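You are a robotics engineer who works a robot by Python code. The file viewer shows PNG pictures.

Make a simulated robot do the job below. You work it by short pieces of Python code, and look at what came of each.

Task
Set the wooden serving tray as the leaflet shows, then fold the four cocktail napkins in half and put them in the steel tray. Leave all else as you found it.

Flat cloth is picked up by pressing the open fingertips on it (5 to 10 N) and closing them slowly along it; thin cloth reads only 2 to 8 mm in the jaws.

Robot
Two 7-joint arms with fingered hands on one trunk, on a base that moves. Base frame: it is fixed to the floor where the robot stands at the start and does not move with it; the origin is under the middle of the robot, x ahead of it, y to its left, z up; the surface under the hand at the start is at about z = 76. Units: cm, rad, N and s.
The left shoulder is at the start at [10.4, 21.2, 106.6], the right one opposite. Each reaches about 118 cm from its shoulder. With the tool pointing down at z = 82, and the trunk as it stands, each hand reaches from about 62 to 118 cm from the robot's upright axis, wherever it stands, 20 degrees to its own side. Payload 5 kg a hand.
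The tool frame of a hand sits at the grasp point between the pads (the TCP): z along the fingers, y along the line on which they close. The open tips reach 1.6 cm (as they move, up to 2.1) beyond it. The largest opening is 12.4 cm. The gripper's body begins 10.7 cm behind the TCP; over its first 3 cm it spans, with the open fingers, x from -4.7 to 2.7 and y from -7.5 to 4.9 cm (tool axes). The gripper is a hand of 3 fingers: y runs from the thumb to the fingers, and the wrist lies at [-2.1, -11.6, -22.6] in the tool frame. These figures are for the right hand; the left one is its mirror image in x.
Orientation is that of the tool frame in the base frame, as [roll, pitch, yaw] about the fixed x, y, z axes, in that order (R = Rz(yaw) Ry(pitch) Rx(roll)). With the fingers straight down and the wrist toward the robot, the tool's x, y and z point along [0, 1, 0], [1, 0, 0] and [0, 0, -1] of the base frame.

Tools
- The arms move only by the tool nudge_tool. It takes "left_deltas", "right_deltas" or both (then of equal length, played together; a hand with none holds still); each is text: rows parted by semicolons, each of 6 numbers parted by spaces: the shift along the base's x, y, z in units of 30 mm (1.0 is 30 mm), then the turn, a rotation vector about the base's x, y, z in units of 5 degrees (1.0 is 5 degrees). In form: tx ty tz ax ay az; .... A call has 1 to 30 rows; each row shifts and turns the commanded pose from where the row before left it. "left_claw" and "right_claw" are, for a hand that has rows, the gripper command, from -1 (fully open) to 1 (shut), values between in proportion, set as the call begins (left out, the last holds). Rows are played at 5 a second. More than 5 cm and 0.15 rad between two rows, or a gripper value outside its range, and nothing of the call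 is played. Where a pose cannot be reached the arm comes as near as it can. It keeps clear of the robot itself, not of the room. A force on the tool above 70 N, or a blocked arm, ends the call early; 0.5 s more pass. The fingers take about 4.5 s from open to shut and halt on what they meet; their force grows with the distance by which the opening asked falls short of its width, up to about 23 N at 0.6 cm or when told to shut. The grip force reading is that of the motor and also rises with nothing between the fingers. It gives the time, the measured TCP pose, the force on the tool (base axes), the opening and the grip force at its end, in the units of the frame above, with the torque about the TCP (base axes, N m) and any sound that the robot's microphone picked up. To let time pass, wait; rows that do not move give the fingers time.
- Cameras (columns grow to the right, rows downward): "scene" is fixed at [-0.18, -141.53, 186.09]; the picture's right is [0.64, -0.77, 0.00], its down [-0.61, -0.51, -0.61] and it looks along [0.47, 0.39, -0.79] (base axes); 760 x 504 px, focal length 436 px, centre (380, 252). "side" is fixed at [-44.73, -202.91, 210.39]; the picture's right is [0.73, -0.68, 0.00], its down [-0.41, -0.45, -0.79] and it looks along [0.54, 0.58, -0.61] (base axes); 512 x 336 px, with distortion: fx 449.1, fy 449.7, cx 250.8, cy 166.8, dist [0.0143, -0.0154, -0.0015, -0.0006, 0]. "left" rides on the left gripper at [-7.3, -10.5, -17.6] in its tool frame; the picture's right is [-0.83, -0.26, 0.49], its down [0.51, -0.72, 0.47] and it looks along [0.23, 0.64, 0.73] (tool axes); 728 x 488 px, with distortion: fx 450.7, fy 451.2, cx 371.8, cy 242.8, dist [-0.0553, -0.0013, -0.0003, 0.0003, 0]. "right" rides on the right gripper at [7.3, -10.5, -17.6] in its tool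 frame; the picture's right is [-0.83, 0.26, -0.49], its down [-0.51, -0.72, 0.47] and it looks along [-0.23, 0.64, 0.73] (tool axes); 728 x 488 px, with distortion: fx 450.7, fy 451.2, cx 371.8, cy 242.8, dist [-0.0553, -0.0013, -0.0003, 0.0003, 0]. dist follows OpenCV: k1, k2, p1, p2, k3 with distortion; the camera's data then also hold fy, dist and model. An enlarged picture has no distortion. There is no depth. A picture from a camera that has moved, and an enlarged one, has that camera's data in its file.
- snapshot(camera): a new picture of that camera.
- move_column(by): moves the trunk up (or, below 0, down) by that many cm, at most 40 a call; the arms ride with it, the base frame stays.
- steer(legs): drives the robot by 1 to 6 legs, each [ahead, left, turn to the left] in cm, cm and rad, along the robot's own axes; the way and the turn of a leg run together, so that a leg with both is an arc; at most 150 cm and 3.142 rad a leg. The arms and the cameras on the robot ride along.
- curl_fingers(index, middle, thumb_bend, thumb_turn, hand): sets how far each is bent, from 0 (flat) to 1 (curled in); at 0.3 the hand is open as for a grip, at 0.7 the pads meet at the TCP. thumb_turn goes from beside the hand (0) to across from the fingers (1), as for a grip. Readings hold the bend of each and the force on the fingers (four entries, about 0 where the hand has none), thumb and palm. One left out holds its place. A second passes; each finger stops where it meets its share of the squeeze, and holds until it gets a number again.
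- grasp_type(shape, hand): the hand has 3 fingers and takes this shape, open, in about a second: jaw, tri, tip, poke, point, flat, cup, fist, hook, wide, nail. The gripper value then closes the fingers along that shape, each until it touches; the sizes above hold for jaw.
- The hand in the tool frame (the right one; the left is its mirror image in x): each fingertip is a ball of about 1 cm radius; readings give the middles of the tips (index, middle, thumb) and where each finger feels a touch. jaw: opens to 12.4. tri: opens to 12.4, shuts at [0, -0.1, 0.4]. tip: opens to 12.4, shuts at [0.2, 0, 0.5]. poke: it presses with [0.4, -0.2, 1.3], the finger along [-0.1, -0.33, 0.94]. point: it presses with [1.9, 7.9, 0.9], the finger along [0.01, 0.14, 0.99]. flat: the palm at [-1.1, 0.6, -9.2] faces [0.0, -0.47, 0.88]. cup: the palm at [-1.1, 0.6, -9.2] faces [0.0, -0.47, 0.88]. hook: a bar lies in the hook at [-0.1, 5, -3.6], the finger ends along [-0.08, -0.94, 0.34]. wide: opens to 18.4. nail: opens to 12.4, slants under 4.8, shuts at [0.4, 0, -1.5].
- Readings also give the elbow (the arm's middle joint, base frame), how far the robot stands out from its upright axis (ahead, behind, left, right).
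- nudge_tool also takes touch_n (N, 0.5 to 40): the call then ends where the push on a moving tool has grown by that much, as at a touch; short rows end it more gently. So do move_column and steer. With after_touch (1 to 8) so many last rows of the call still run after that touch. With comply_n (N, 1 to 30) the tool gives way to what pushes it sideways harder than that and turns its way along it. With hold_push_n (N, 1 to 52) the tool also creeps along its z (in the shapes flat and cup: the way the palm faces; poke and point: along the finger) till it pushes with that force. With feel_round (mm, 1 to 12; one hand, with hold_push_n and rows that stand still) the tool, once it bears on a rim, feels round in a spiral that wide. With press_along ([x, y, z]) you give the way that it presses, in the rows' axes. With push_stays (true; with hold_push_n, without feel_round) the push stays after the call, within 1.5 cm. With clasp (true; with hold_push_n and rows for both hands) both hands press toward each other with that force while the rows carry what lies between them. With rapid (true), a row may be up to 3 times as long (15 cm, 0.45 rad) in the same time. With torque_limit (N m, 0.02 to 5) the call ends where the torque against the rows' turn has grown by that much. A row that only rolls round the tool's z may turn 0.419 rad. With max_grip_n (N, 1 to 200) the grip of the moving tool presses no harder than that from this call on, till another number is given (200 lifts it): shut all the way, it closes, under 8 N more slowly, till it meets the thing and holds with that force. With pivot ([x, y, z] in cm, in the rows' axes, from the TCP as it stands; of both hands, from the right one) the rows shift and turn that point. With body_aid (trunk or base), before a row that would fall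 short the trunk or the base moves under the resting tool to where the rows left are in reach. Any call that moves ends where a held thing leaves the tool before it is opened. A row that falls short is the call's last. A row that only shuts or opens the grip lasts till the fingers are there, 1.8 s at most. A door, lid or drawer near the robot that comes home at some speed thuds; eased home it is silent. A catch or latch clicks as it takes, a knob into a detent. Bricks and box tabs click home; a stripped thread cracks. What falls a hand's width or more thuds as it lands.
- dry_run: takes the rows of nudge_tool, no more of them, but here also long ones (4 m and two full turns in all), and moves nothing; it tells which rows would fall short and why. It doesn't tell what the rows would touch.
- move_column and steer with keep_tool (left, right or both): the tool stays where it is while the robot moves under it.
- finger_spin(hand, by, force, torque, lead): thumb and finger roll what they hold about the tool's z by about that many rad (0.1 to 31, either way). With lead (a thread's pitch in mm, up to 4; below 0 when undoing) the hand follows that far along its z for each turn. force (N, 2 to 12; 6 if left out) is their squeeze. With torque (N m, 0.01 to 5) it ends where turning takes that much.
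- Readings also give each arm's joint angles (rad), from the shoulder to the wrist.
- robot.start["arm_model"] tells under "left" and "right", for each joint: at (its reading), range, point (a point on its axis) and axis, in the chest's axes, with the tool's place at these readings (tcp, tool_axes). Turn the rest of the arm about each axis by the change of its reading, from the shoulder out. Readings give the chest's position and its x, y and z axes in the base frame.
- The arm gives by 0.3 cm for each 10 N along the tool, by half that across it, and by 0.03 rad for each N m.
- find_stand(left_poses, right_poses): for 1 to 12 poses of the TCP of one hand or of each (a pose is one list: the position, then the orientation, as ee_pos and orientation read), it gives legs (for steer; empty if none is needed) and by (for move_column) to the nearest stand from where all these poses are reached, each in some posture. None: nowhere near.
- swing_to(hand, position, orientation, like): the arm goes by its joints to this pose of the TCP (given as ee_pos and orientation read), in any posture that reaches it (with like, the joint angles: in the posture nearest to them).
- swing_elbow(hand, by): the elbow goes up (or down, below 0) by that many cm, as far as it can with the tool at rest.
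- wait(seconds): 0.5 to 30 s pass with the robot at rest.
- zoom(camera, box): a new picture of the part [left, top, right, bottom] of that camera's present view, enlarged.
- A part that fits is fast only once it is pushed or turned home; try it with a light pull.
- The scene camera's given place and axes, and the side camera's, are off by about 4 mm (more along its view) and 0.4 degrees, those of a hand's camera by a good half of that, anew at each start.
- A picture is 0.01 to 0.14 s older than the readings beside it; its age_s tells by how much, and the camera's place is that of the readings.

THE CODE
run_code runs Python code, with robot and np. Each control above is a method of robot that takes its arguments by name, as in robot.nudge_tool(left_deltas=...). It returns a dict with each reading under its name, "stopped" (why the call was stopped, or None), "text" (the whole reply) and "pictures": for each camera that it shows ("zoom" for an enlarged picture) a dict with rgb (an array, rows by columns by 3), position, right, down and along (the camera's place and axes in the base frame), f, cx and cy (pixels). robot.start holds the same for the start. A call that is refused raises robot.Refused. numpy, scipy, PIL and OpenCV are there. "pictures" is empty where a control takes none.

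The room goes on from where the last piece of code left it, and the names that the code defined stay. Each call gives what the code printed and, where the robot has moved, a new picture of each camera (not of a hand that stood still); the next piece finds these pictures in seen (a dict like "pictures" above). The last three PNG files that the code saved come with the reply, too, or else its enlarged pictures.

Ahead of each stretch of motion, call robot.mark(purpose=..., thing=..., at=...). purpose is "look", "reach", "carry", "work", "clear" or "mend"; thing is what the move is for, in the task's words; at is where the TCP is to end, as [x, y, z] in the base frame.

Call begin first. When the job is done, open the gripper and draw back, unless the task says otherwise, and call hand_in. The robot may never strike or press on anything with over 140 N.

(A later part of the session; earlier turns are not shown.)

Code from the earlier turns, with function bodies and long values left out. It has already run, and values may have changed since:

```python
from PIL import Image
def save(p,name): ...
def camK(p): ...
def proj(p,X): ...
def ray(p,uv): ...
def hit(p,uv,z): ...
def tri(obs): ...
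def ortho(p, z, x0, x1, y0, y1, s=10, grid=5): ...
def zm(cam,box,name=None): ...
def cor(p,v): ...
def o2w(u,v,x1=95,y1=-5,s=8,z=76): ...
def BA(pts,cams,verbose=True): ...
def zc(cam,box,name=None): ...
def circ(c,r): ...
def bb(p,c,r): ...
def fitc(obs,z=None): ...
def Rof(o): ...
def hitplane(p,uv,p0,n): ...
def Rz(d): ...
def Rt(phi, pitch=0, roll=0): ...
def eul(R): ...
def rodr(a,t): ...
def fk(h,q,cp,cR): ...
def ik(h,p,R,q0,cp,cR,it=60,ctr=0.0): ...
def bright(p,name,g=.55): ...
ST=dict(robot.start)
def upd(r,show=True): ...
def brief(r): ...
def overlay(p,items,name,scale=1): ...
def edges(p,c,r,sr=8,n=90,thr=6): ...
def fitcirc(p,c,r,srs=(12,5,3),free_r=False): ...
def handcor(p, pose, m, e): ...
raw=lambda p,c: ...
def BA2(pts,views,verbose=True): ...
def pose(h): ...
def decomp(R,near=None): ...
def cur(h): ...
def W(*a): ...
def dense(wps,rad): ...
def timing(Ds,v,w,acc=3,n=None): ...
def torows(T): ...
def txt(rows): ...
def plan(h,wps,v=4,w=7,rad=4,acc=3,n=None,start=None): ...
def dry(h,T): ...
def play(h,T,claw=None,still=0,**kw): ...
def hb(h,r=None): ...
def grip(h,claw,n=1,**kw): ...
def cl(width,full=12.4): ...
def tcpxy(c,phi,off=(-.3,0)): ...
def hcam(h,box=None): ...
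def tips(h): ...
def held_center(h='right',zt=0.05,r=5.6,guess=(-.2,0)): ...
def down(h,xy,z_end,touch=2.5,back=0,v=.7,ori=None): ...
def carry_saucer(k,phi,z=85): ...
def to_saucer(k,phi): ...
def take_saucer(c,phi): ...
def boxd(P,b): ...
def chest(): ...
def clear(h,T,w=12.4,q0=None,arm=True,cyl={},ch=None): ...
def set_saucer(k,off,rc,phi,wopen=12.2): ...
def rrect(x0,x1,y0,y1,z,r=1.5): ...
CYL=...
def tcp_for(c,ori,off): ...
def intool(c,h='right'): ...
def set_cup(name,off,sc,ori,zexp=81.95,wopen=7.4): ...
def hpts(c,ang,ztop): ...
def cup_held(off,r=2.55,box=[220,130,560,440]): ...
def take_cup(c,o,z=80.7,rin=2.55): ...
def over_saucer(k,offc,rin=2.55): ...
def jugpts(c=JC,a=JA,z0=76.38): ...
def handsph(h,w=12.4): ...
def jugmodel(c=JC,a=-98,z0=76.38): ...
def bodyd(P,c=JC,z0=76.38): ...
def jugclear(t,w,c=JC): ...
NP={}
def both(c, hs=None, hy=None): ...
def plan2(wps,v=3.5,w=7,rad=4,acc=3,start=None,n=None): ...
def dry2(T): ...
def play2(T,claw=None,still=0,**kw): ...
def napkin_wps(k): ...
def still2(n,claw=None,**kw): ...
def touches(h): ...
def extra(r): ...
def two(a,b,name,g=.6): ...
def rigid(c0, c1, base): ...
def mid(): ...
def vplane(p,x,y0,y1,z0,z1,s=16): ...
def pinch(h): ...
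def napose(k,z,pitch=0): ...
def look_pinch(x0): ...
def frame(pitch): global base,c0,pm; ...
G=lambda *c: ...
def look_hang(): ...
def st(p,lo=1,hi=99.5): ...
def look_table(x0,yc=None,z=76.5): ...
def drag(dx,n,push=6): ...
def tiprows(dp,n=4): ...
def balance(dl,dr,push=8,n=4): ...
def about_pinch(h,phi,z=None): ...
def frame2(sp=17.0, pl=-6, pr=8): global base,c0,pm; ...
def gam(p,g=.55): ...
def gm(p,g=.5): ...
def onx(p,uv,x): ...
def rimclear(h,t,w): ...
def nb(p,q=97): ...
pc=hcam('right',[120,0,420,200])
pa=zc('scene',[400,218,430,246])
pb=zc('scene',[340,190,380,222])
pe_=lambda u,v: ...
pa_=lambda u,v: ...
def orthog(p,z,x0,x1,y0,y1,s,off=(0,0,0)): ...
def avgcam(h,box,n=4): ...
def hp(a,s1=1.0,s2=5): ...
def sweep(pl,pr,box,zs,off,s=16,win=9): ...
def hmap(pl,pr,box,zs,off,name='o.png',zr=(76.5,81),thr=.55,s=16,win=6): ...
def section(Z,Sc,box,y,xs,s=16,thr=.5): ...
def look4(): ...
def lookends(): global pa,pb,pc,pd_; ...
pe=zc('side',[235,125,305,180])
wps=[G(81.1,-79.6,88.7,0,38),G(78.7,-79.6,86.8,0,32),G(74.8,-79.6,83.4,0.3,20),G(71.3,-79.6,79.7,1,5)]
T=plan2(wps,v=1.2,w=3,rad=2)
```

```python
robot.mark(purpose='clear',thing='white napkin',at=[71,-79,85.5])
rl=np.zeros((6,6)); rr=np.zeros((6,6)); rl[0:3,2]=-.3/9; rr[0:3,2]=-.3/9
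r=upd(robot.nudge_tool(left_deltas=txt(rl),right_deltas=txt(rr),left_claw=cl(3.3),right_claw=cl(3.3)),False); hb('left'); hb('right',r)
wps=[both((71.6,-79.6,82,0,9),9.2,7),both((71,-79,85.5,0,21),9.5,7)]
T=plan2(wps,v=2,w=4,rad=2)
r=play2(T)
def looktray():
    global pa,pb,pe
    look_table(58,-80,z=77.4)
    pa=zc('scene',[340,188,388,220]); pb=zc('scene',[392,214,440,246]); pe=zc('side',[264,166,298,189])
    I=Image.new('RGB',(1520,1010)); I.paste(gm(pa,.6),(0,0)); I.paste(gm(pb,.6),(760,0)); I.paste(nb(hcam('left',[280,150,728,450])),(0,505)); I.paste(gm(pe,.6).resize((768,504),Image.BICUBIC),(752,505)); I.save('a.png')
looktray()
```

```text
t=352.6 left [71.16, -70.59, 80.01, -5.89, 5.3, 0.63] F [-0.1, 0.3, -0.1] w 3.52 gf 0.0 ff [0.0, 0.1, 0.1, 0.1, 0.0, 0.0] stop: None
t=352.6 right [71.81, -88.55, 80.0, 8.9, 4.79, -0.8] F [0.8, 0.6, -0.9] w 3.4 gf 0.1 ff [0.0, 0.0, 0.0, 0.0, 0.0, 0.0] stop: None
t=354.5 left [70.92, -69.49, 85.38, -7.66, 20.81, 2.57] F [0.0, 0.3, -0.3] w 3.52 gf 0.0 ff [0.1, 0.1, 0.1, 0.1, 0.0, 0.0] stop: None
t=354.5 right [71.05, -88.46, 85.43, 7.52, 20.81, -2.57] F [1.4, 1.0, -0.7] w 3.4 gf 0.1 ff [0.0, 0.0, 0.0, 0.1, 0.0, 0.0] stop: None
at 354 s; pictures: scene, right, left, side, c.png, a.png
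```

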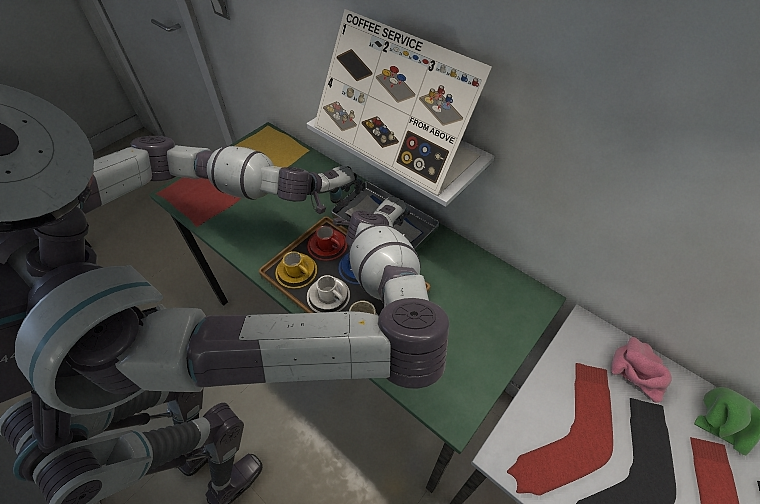

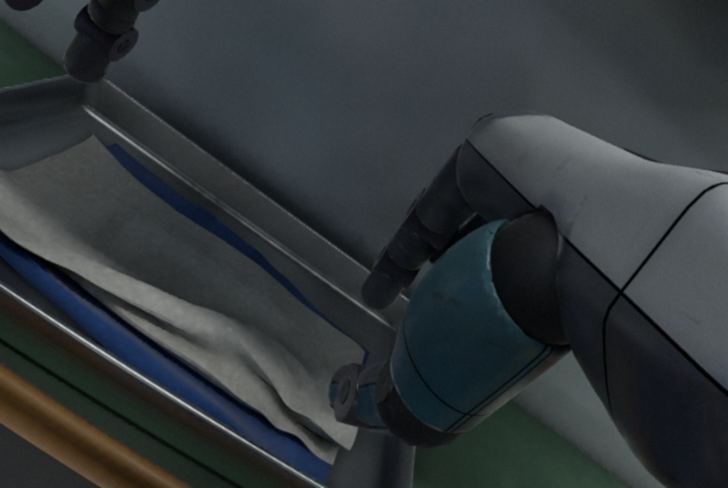

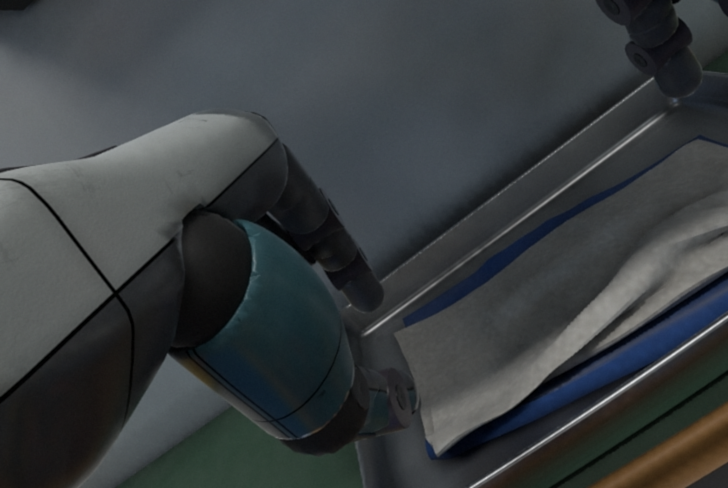

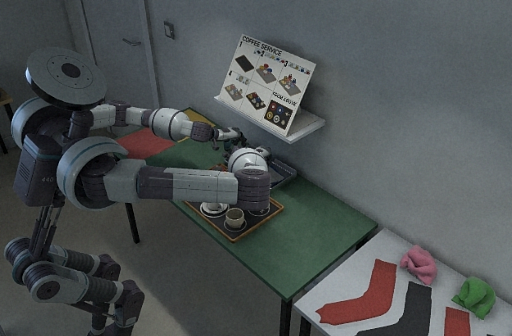

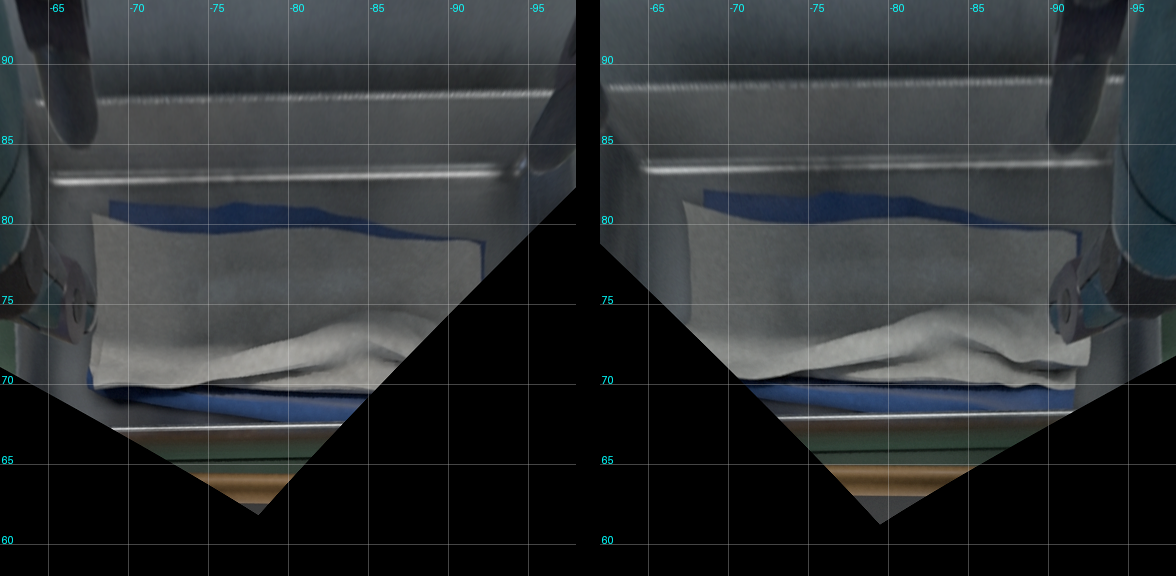

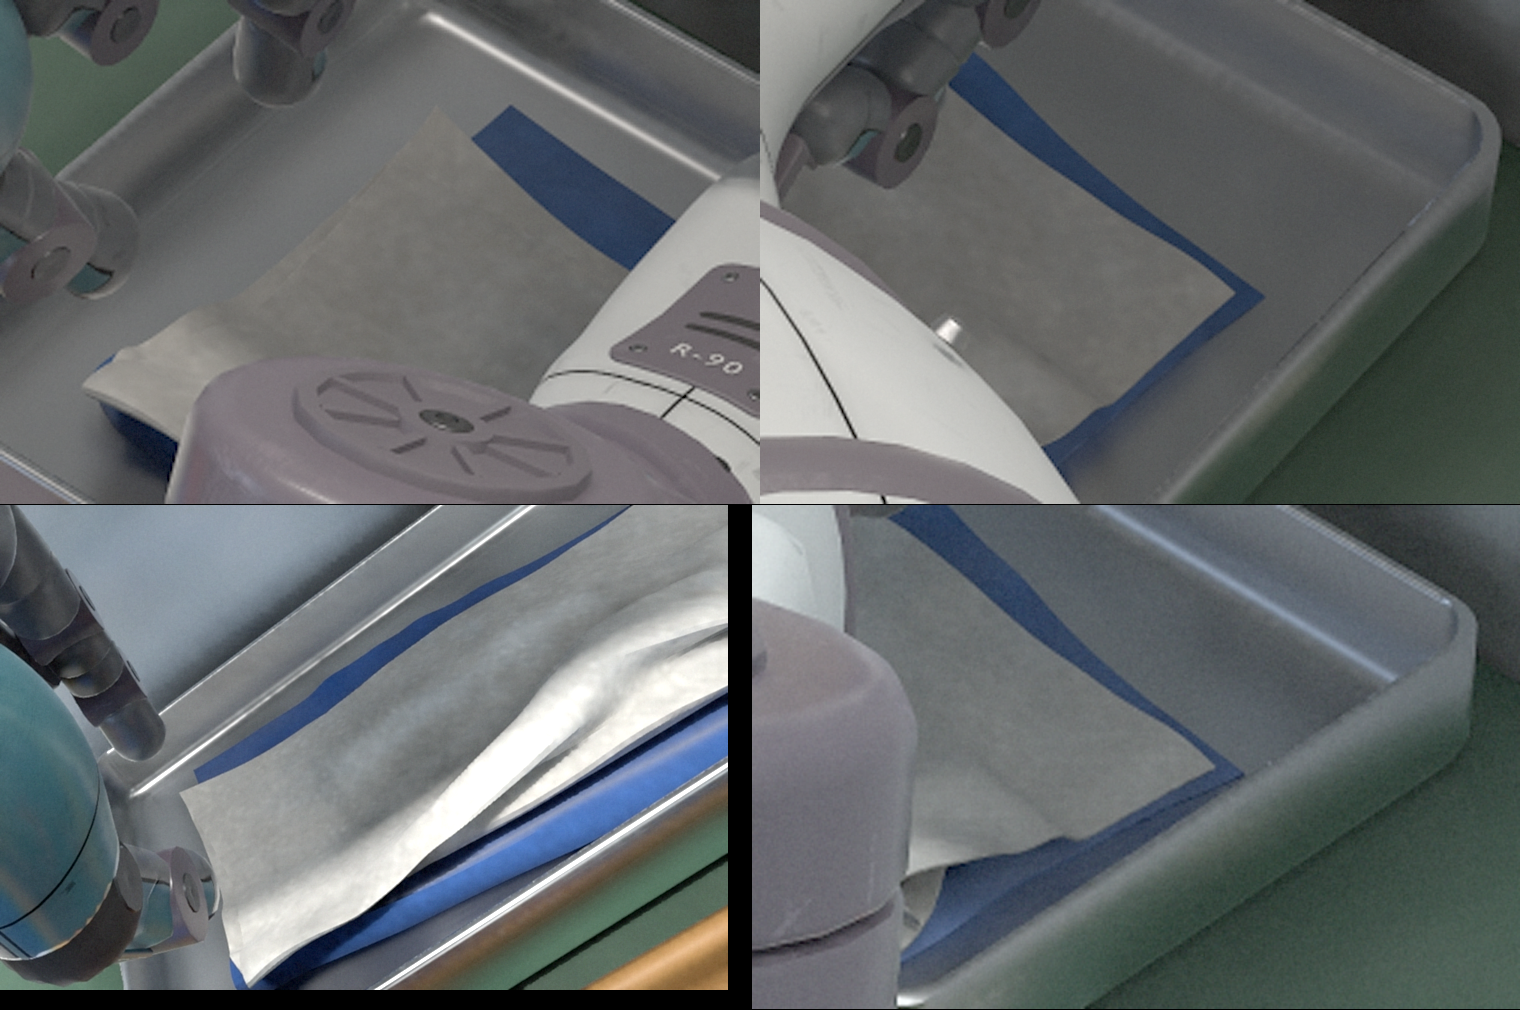

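```python
def avgz(cam,box,n=3):
    ps=[zc(cam,box) for _ in range(n)]; p=dict(ps[0]); p['rgb']=np.mean([np.asarray(q['rgb']).astype(float) for q in ps],0); return p
p1=avgz('side',[268,178,286,190]); p2=avgz('scene',[404,230,425,244]); p3=avgcam('right',[260,370,400,480],2); p4=avgcam('left',[620,110,728,200],2)
I=Image.new('RGB',(1520,1010)); I.paste(nb(p1,80).resize((760,504),Image.BICUBIC),(0,0)); I.paste(nb(p2,70),(760,0)); I.paste(nb(p4),(0,505)); I.paste(nb(p3),(760,505)); I.save('a.png')
```

```text
at 354 s; pictures: a.png
```

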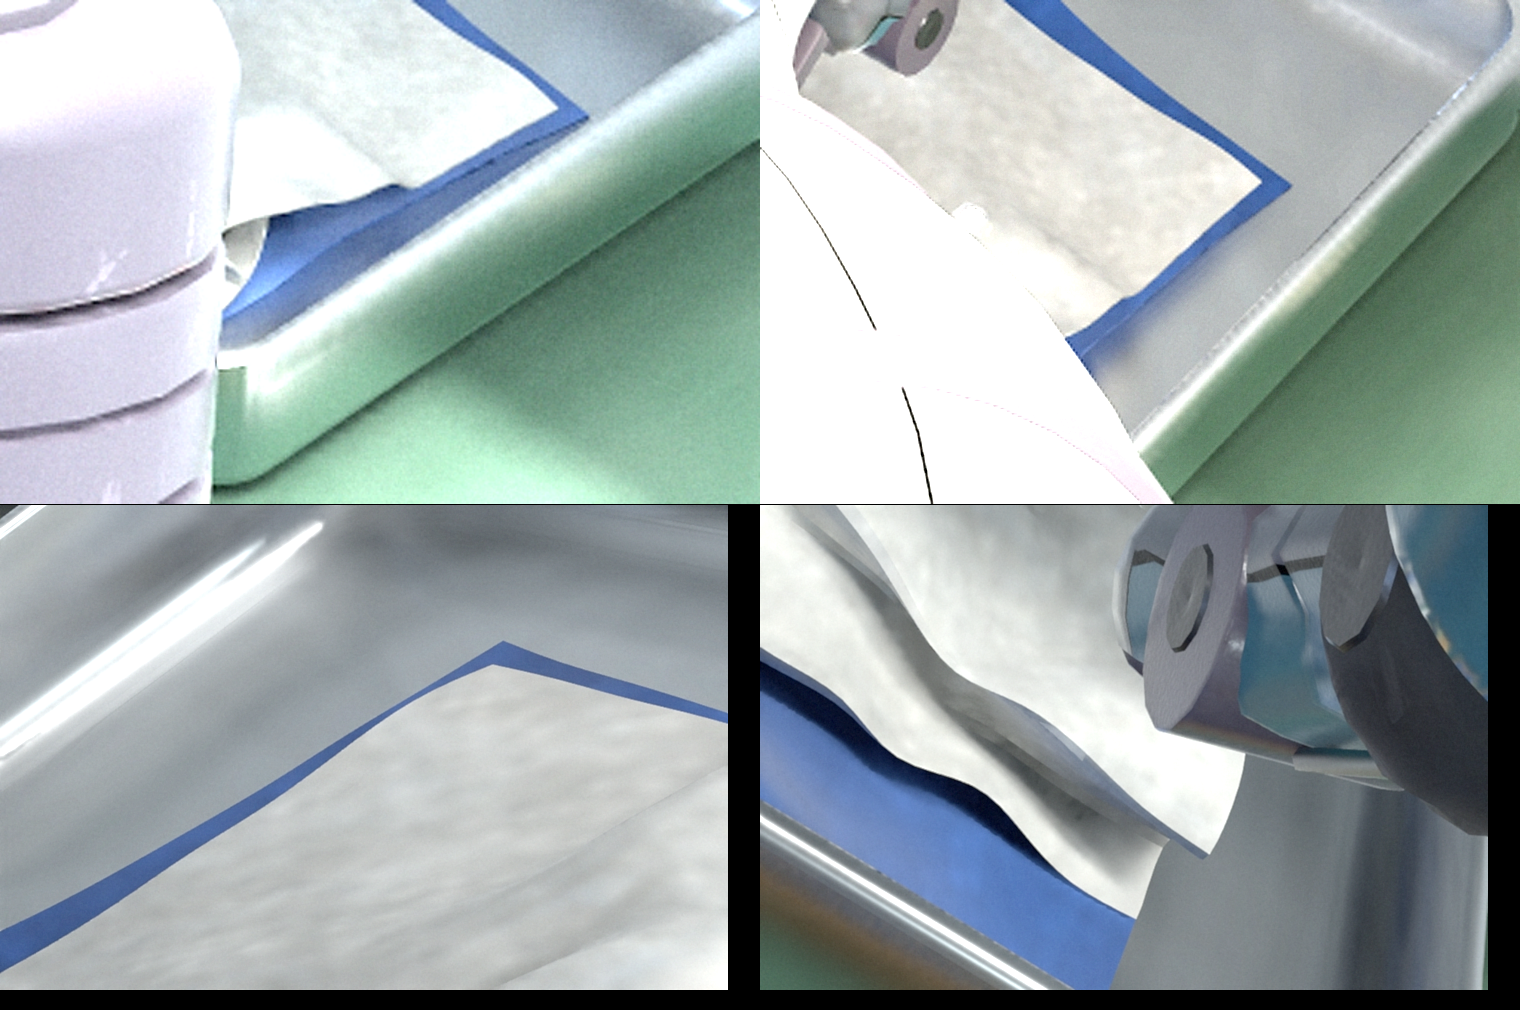

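```python
ps=zc('scene',[200,110,340,203]); ortho(ps,76.5,55,90,-38,-3,s=18).save('o.png')
def napw(k,z,pitch,dx=0.3,hs=9.2,pl=-.4,pr=-.3):
    x,y,yaw=NP[k]; o=both((x+dx,y,z,yaw,pitch),hs,6)
    o['left'][:3]+=[-.2,-.6,0]; o['right'][:3]+=[.3,0,.3]
    o['left'][4]+=pl; o['right'][4]+=pr
    return o
wps=[both((70,-66,86,-1,23)),both((71.5,-42,86,-1,21)),napw('yellow',83,6),napw('yellow',79.3,0)]
T=plan2(wps,v=3.6,w=5,rad=4)
print(len(T['left']),dry2(T)); print(clear('right',T['right'],6.8,cyl=CYL),clear('left',T['left'],6.8,cyl=CYL))
```

```text
21 every row is in reach
left fingertips at the last pose, as now bent (base frame): [[76.5, -12.6, 78.8], [73.6, -10.7, 85.0], [71.0, -11.7, 79.1]]
right fingertips at the last pose, as now bent (base frame): [[76.6, -29.6, 79.1], [73.7, -31.2, 85.2], [71.4, -30.2, 79.3]]
{'wall': (4.8, 20, 9), 'rcup': (5.1, 6, 3), 'bcup': (5.5, 2, 3), 'jmargin': 0.06, 'ikerr': 0.0} {'wall': (5.1, 20, 9), 'jmargin': 0.58, 'ikerr': 0.0}
at 354 s; pictures: scene, side, o.png
```

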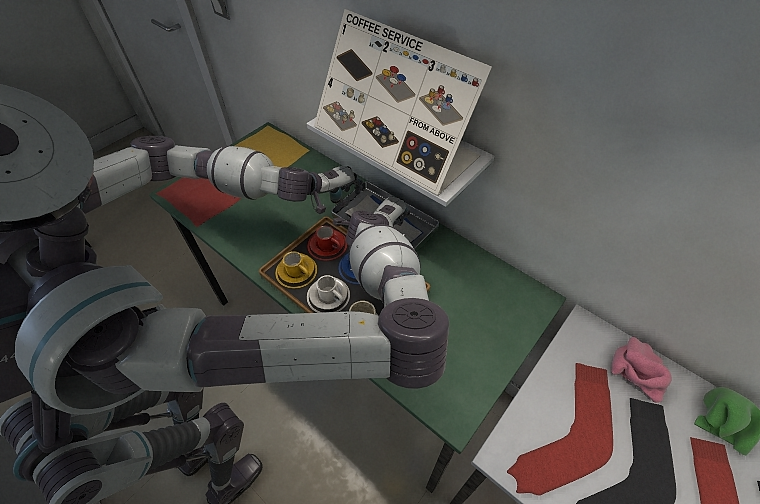

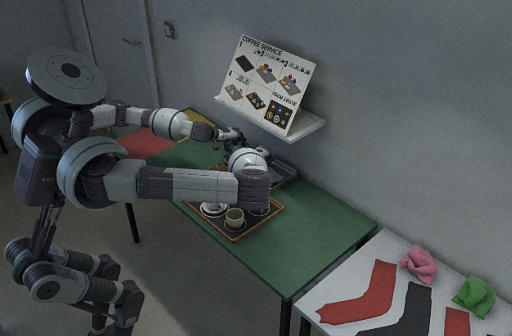

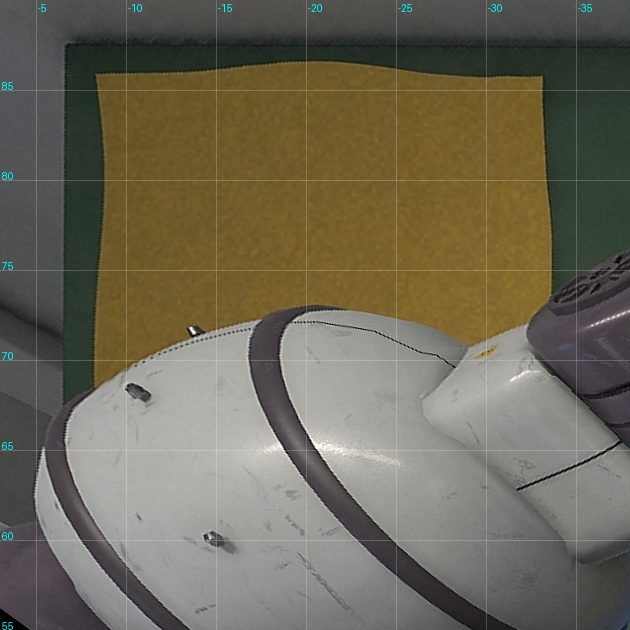

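```python
clear('right',T['right'],6.8); print(clear.q.round(2)); print([j['range'] for j in robot.start['arm_model']['right']['joints']] if 'joints' in robot.start['arm_model']['right'] else robot.start['arm_model']['right'].keys())
print(ST['right_joint angles'],ST['right_elbow'] if 'right_elbow' in ST else [k for k in ST])
for dx,dy,dz in[(3,0,-2),(0,4,-2),(5,4,-2),(8,6,-2)]:
    w2=[dict(w) for w in wps]; w2[-1]={h:w2[-1][h]+[dx,dy,dz,0,0,0] for h in w2[-1]}
    print(dx,dy,dry2(plan2(w2,v=3.6,w=5,rad=4)).split('\n')[0])
```

```text
[ 1.73 -0.34 -1.37  0.71  0.56 -1.16  1.07]
dict_keys(['at', 'range', 'point', 'axis', 'slides', 'tcp', 'tool_axes'])
[2.1, 0.92, -2.0, 1.906, 0.276, -0.834, 1.566] [28.19, -124.7, 119.9]
3 0 right hand would fall short: row 20 (row 20: joint 2 at its end (1 is at the shoulder); short by 0.6 cm and 0.017 rad; the last pose is in reach with the trunk moved by -10.0 cm; with body_aid the robot looks for a place from which the rows are in reach)
0 4 right hand would fall short: row 20, 21 (row 20: joint 2 at its end (1 is at the shoulder); short by 1.2 cm and 0.017 rad; the last pose is in reach with the trunk moved by -10.0 cm; with body_aid the robot looks for a place from which the rows are in reach)
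5 4 right hand would fall short: row 19, 20, 21 (row 19: joint 2 at its end (1 is at the shoulder); short by 1.3 cm and 0.017 rad; the last pose is in reach with the trunk moved by -25.0 cm; with body_aid the robot looks for a place from which the rows are in reach)
8 6 right hand would fall short: row 19, 20, 21, 22 (row 19: joint 2 at its end (1 is at the shoulder); short by 1.0 cm and 0.017 rad; no clear posture reaches the last pose from here; it does with the base 7.1 cm ahead and 7.1 to the left and the trunk moved by -15.0; with body_aid the robot looks for a place from which the rows are in reach)
at 354 s; pictures: scene, side
```

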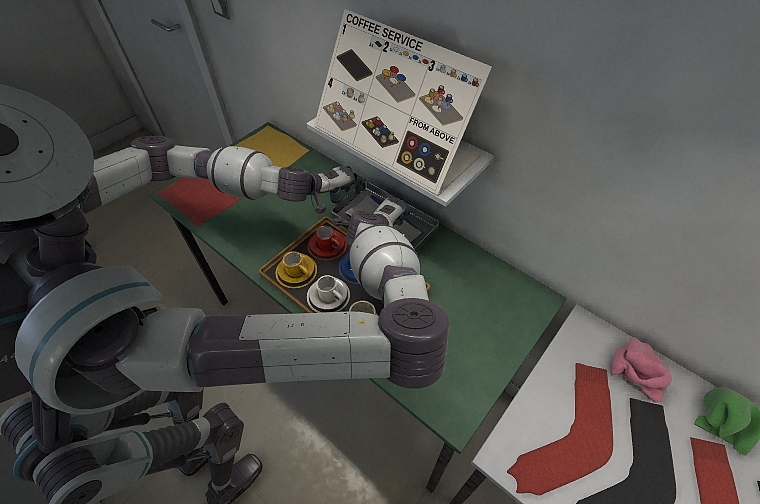

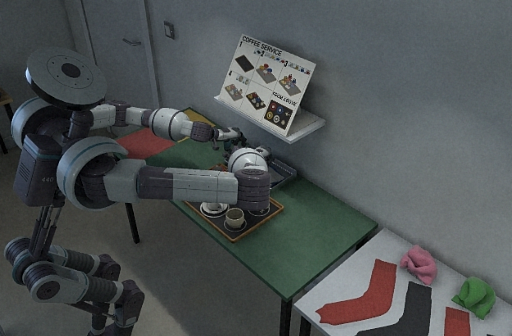

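```python
print({k:ST[k] for k in ST if 'robot' in k or 'chest' in k or 'stands' in k})
for h in('left','right'):
    Tt=np.array([cur(h)+[0,d,0,0,0,0] for d in np.linspace(0,13,8)]); print(clear(h,Tt,6.8,arm=False,cyl=CYL))
robot.mark(purpose='reach',thing='yellow napkin',at=[73.8,-20.7,79])
r=upd(robot.steer(legs=[[0,13,0]]),False); hb('left'); hb('right',r)
print({k:ST[k] for k in ST if 'robot' in k or 'chest' in k or 'stands' in k})
wps=[both((71.5,-42,86,-1,21)),napw('yellow',83,6),napw('yellow',79.3,0)]
T=plan2(wps,v=3.6,w=5,rad=4)
print(len(T['left']),dry2(T)); print(clear('right',T['right'],6.8,cyl=CYL),clear('left',T['left'],6.8,cyl=CYL))
```

```text
{'robot x, y, heading': [-11.52, -67.77, 0.007], 'stands out': [87.0, 27.0, 50.0, 66.0], 'chest position': [-5.51, -67.66, 121.9], 'chest axes': [[0.8711, 0.0052, -0.4911], [-0.006, 1.0, -0.0002], [0.4911, 0.0032, 0.8711]]}
{}
{'bcup': (5.7, 2, 3)}
t=356.6 left [70.9, -56.72, 85.39, -7.71, 20.81, 2.7] F [-0.3, 0.3, -0.3] w 3.52 gf 0.1 ff [0.0, 0.0, 0.0, 0.0, 0.0, 0.0] stop: None
t=356.6 right [70.93, -75.77, 85.48, 7.4, 20.81, -2.57] F [1.7, 1.4, -0.5] w 3.4 gf 0.0 ff [0.0, 0.0, 0.0, 0.1, 0.1, 0.0] stop: None
{'robot x, y, heading': [-11.5, -54.64, 0.006], 'stands out': [87.0, 27.0, 50.0, 66.0], 'chest position': [-5.59, -54.85, 121.91], 'chest axes': [[0.8711, 0.004, -0.491], [-0.005, 1.0, -0.0006], [0.491, 0.003, 0.8711]]}
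17 every row is in reach
left fingertips at the last pose, as now bent (base frame): [[76.4, -12.6, 78.8], [73.5, -10.8, 85.0], [70.9, -11.8, 79.0]]
right fingertips at the last pose, as now bent (base frame): [[76.7, -29.6, 79.1], [73.7, -31.1, 85.2], [71.4, -30.2, 79.3]]
{'wall': (4.8, 16, 9), 'rcup': (5.9, 2, 3), 'jmargin': 0.39, 'ikerr': 0.0} {'wall': (5.1, 16, 9), 'jmargin': 0.62, 'ikerr': 0.0}
at 357 s; pictures: scene, right, left, side
```

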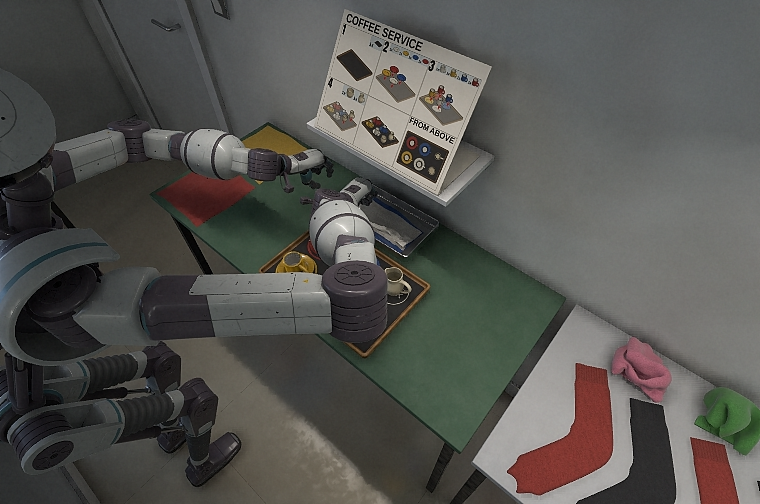

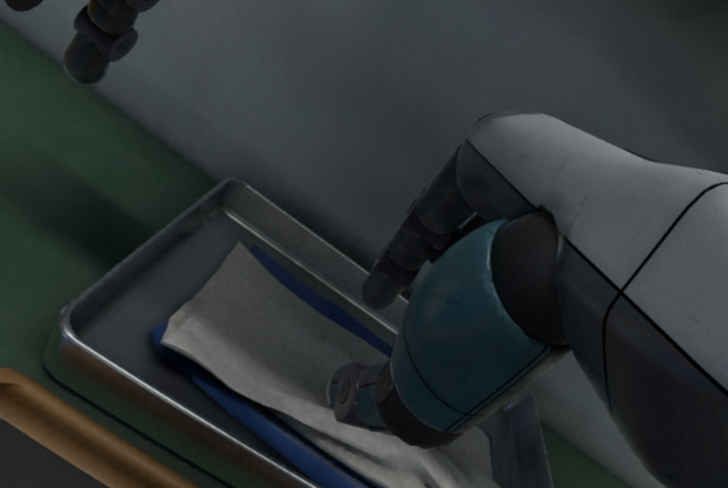

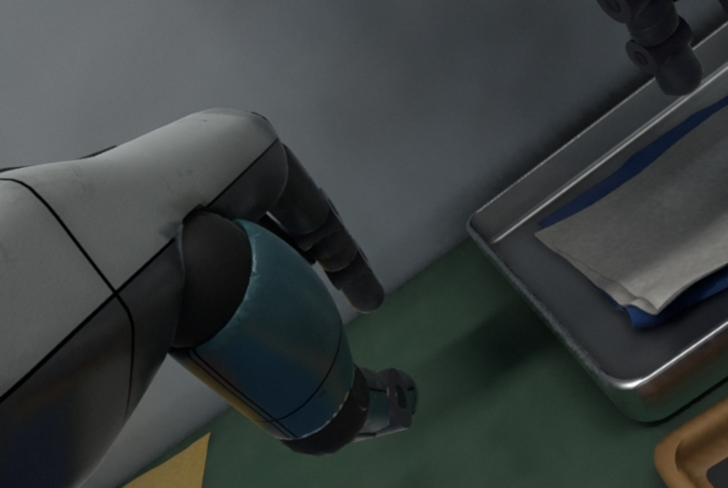

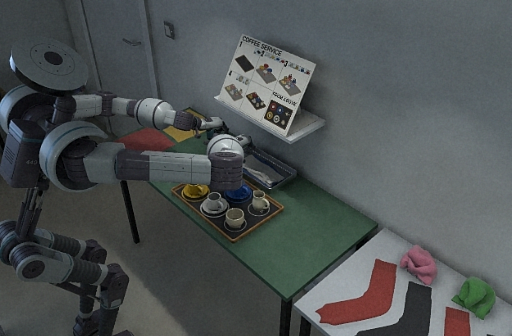

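```python
r=play2(T,claw=cl(7.0))
print(tips('left'),tips('right'))
look_table(56)
pt=zc('scene',[310,160,460,270],'s.png')
```

```text
t=360.3 left [73.69, -12.1, 79.23, -6.81, -0.61, -0.17] F [-0.2, 0.4, 0.2] w 6.8 gf 0.1 ff [0.0, 0.0, 0.0, 0.0, 0.0, 0.0] stop: None
t=360.3 right [74.05, -29.91, 79.63, 5.4, -0.38, 0.11] F [0.3, -0.1, -0.3] w 6.88 gf 0.0 ff [0.0, 0.0, 0.1, 0.0, 0.0, 0.1] stop: None
[[ 78.08393625 -12.61612497  78.65307775]
 [ 73.5263927  -10.85484854  84.88997619]
 [ 69.2378292  -11.57930934  79.01749974]] [[ 78.49381309 -29.45891647  79.09060321]
 [ 73.65454535 -31.18391115  85.16105469]
 [ 69.44607587 -30.32418279  79.27050703]]
at 360 s; pictures: scene, right, left, side, c.png, s.png
```

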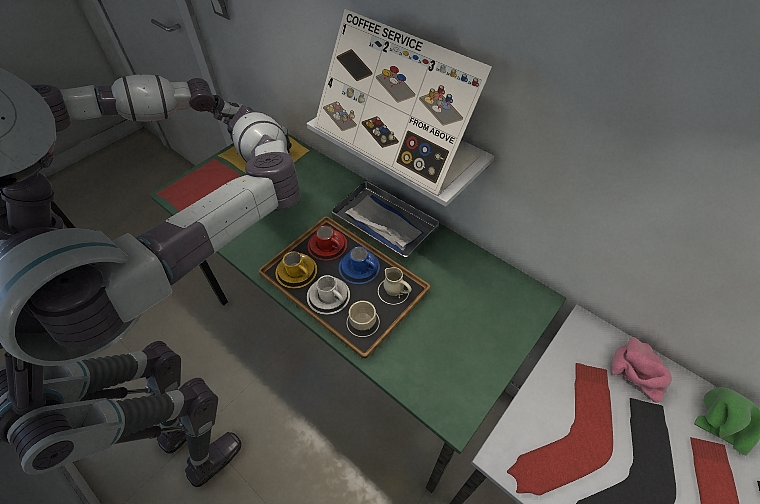

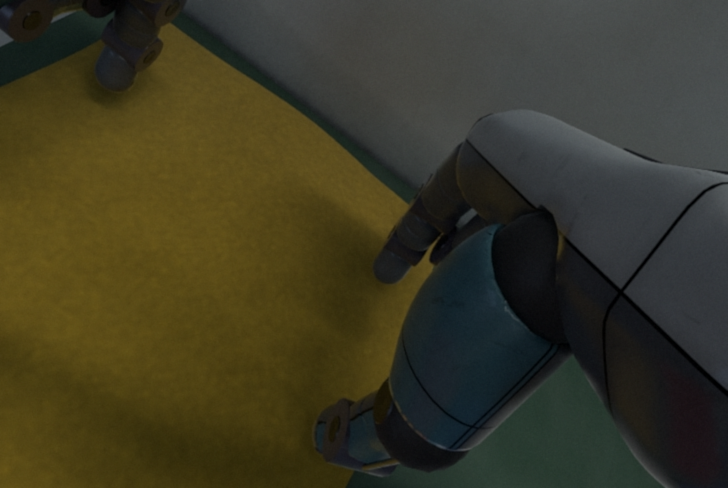

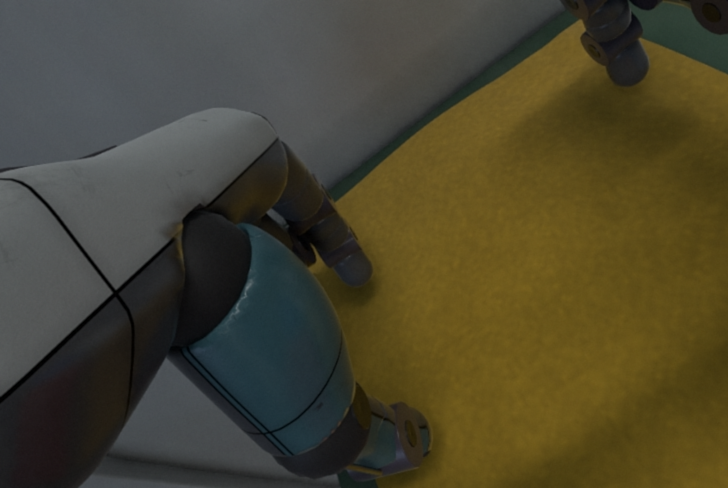

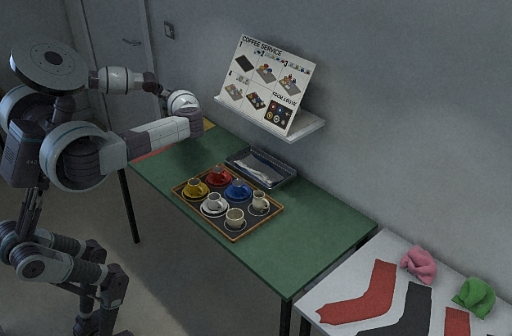

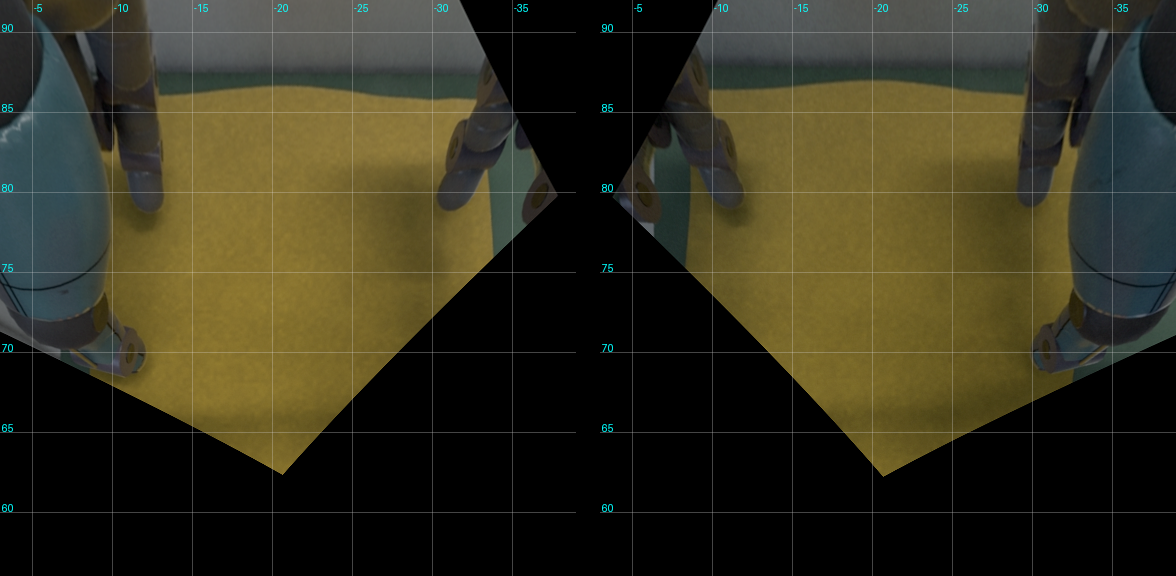

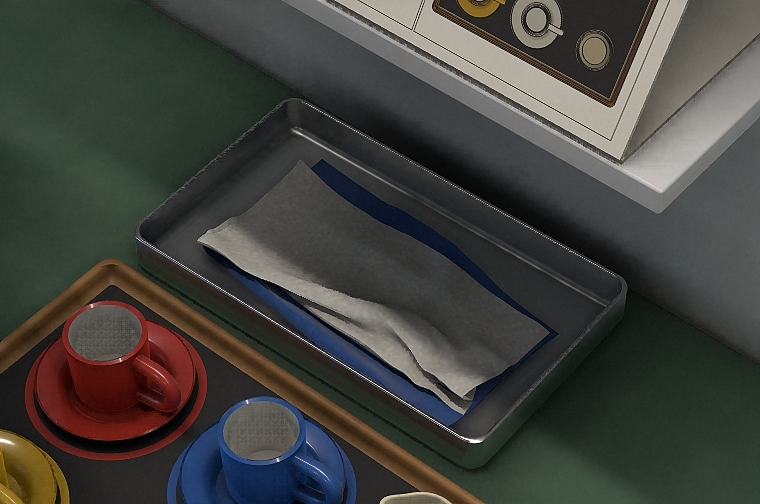

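```python
def press(xl,xr,zl=78.1,zr=78.5,dl=.08,dr=.05):
    tg={}
    for h,x,z,d in(('left',xl,zl,dl),('right',xr,zr,dr)):
        t=tips(h); c=cur(h); c[0]+=x-(t[0,0]+t[2,0])/2; c[2]=z
        c[4]+=np.degrees((t[2,2]-t[0,2]-d)/np.linalg.norm(t[0]-t[2])); tg[h]=c
    T=plan2([tg],v=.6,w=2,rad=1,n=3)
    rows={h:np.r_[torows(T[h]),np.zeros((7,6))] for h in T}
    r=upd(robot.nudge_tool(left_deltas=txt(rows['left']),right_deltas=txt(rows['right']),hold_push_n=8),False); hb('left'); hb('right',r); extra(r)
    print(ST['left_wrist_torque'],ST['right_wrist_torque'])
press(73.9,74.15,78.6,79.0)
```

```text
t=362.7 left [73.97, -12.19, 77.59, -6.8, 0.78, -0.23] F [0.9, 1.5, 7.9] w 7.08 gf 0.2 ff [0.0, 0.0, 0.0, 0.0, 3.6, 0.1] stop: None
t=362.7 right [74.28, -29.95, 77.83, 5.4, 0.49, 0.0] F [1.0, -0.5, 7.3] w 7.04 gf 0.0 ff [0.7, 0.1, 0.0, 0.0, 3.3, 0.1] stop: None
['left_mean force: [0.36, 0.97, 6.67]', 'left_touch: [-, -, [-0.45, -5.11, 1.63]]', 'right_mean force: [0.77, -0.18, 6.76]', 'right_touch: [[0.36, 4.88, 1.61], -, [0.53, -5.24, 1.53]]']
[-0.01, 0.39, -0.08] [0.0, 0.25, 0.01]
at 363 s; pictures: scene, right, left, side
```

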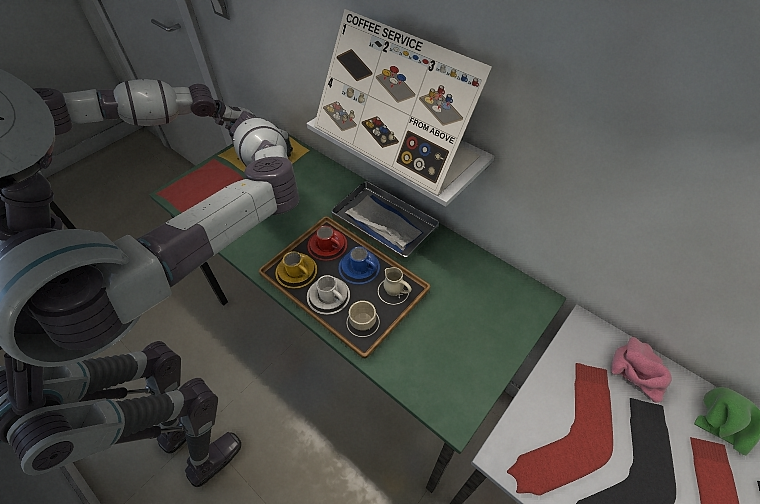

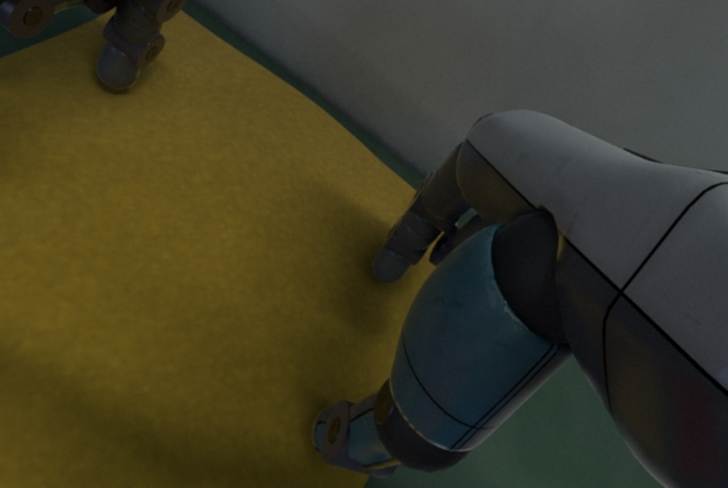

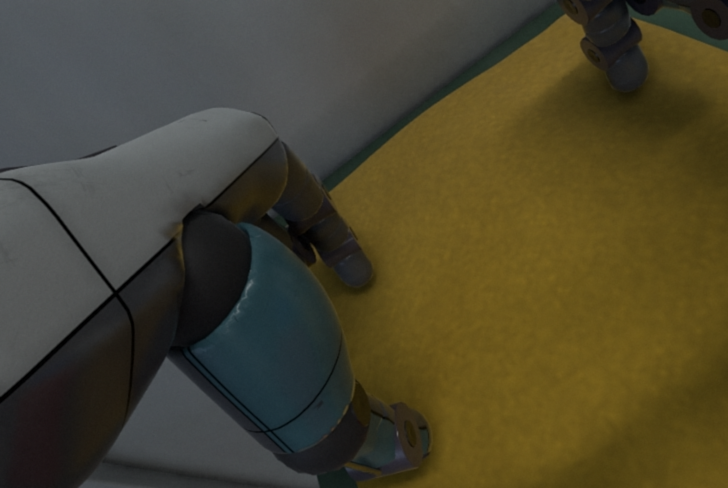

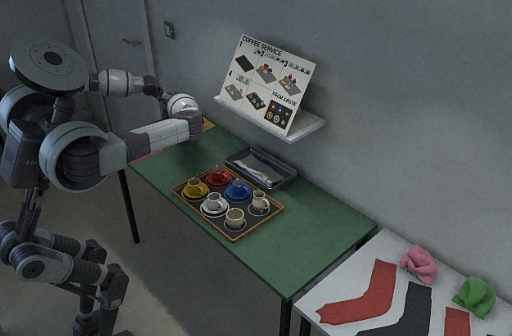

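```python
balance(-1.4,-.8)
```

```text
t=364.0 left [73.99, -12.15, 77.48, -6.41, -0.03, -0.11] F [-0.5, 0.1, 7.3] w 7.0 gf 0.0 ff [3.0, 0.1, 0.0, 0.1, 2.1, 0.1] stop: None
t=364.0 right [74.23, -29.84, 77.85, 5.4, 0.09, 0.17] F [1.5, 1.1, 5.6] w 6.96 gf 0.2 ff [2.6, 0.0, 0.0, 0.0, 1.3, 0.1] stop: None
['left_mean force: [-0.25, 0.16, 6.93]', 'left_touch: [[-0.5, 4.72, 1.59], -, [-0.59, -5.2, 1.59]]', 'right_mean force: [1.11, 1.09, 6.86]', 'right_touch: [[0.33, 4.92, 1.59], -, [0.5, -5.11, 1.6]]']
[-0.08, 0.08, 0.04] [0.12, -0.2, 0.07]
at 364 s; pictures: scene, side
```

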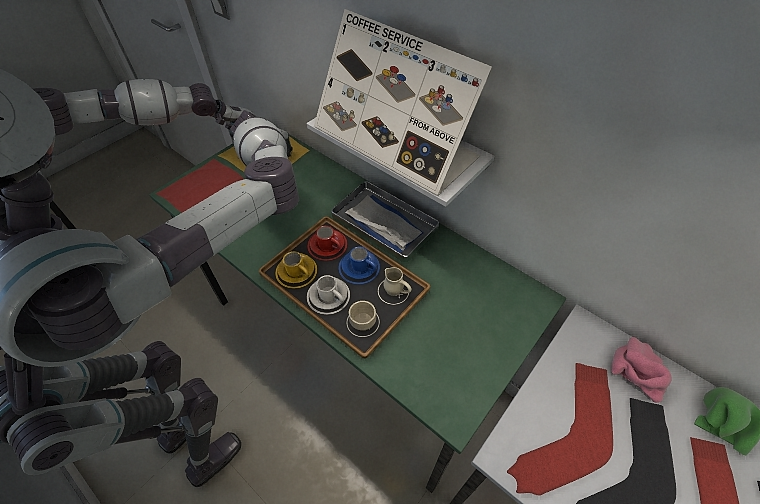

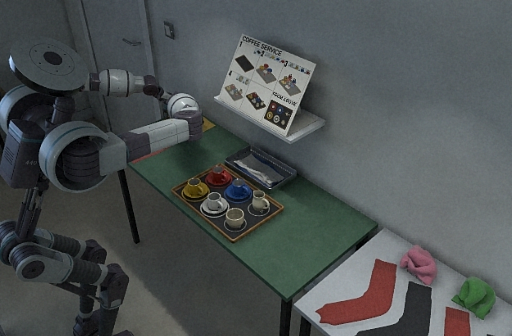

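```python
r=still2(10,claw=1,hold_push_n=8); extra(r); print(ST['left_wrist_torque'],ST['right_wrist_torque'])
look4(); look_table(56); print(pinch('left'),pinch('right'))
```

```text
t=371.0 left [73.86, -12.26, 77.38, -6.41, -0.32, -0.23] F [-4.5, -1.6, 8.4] w 0.2 gf 23.3 ff [0.0, 0.0, 0.0, 0.1, 0.0, 0.0] stop: None
t=371.0 right [74.2, -30.02, 77.75, 5.28, -0.21, 0.17] F [0.0, -1.3, 7.8] w 0.72 gf 22.7 ff [0.0, 0.0, 0.0, 0.0, 0.0, 0.1] stop: None
['left_mean force: [-4.19, -1.24, 7.52]', 'right_mean force: [-0.06, -1.64, 7.66]']
[-0.09, 0.25, 0.05] [0.07, 0.01, 0.02]
[ 72.00271945 -12.35353557  77.34146356] [ 74.19475145 -29.42741321  77.56659239]
at 371 s; pictures: scene, right, left, side, a.png, c.png
```

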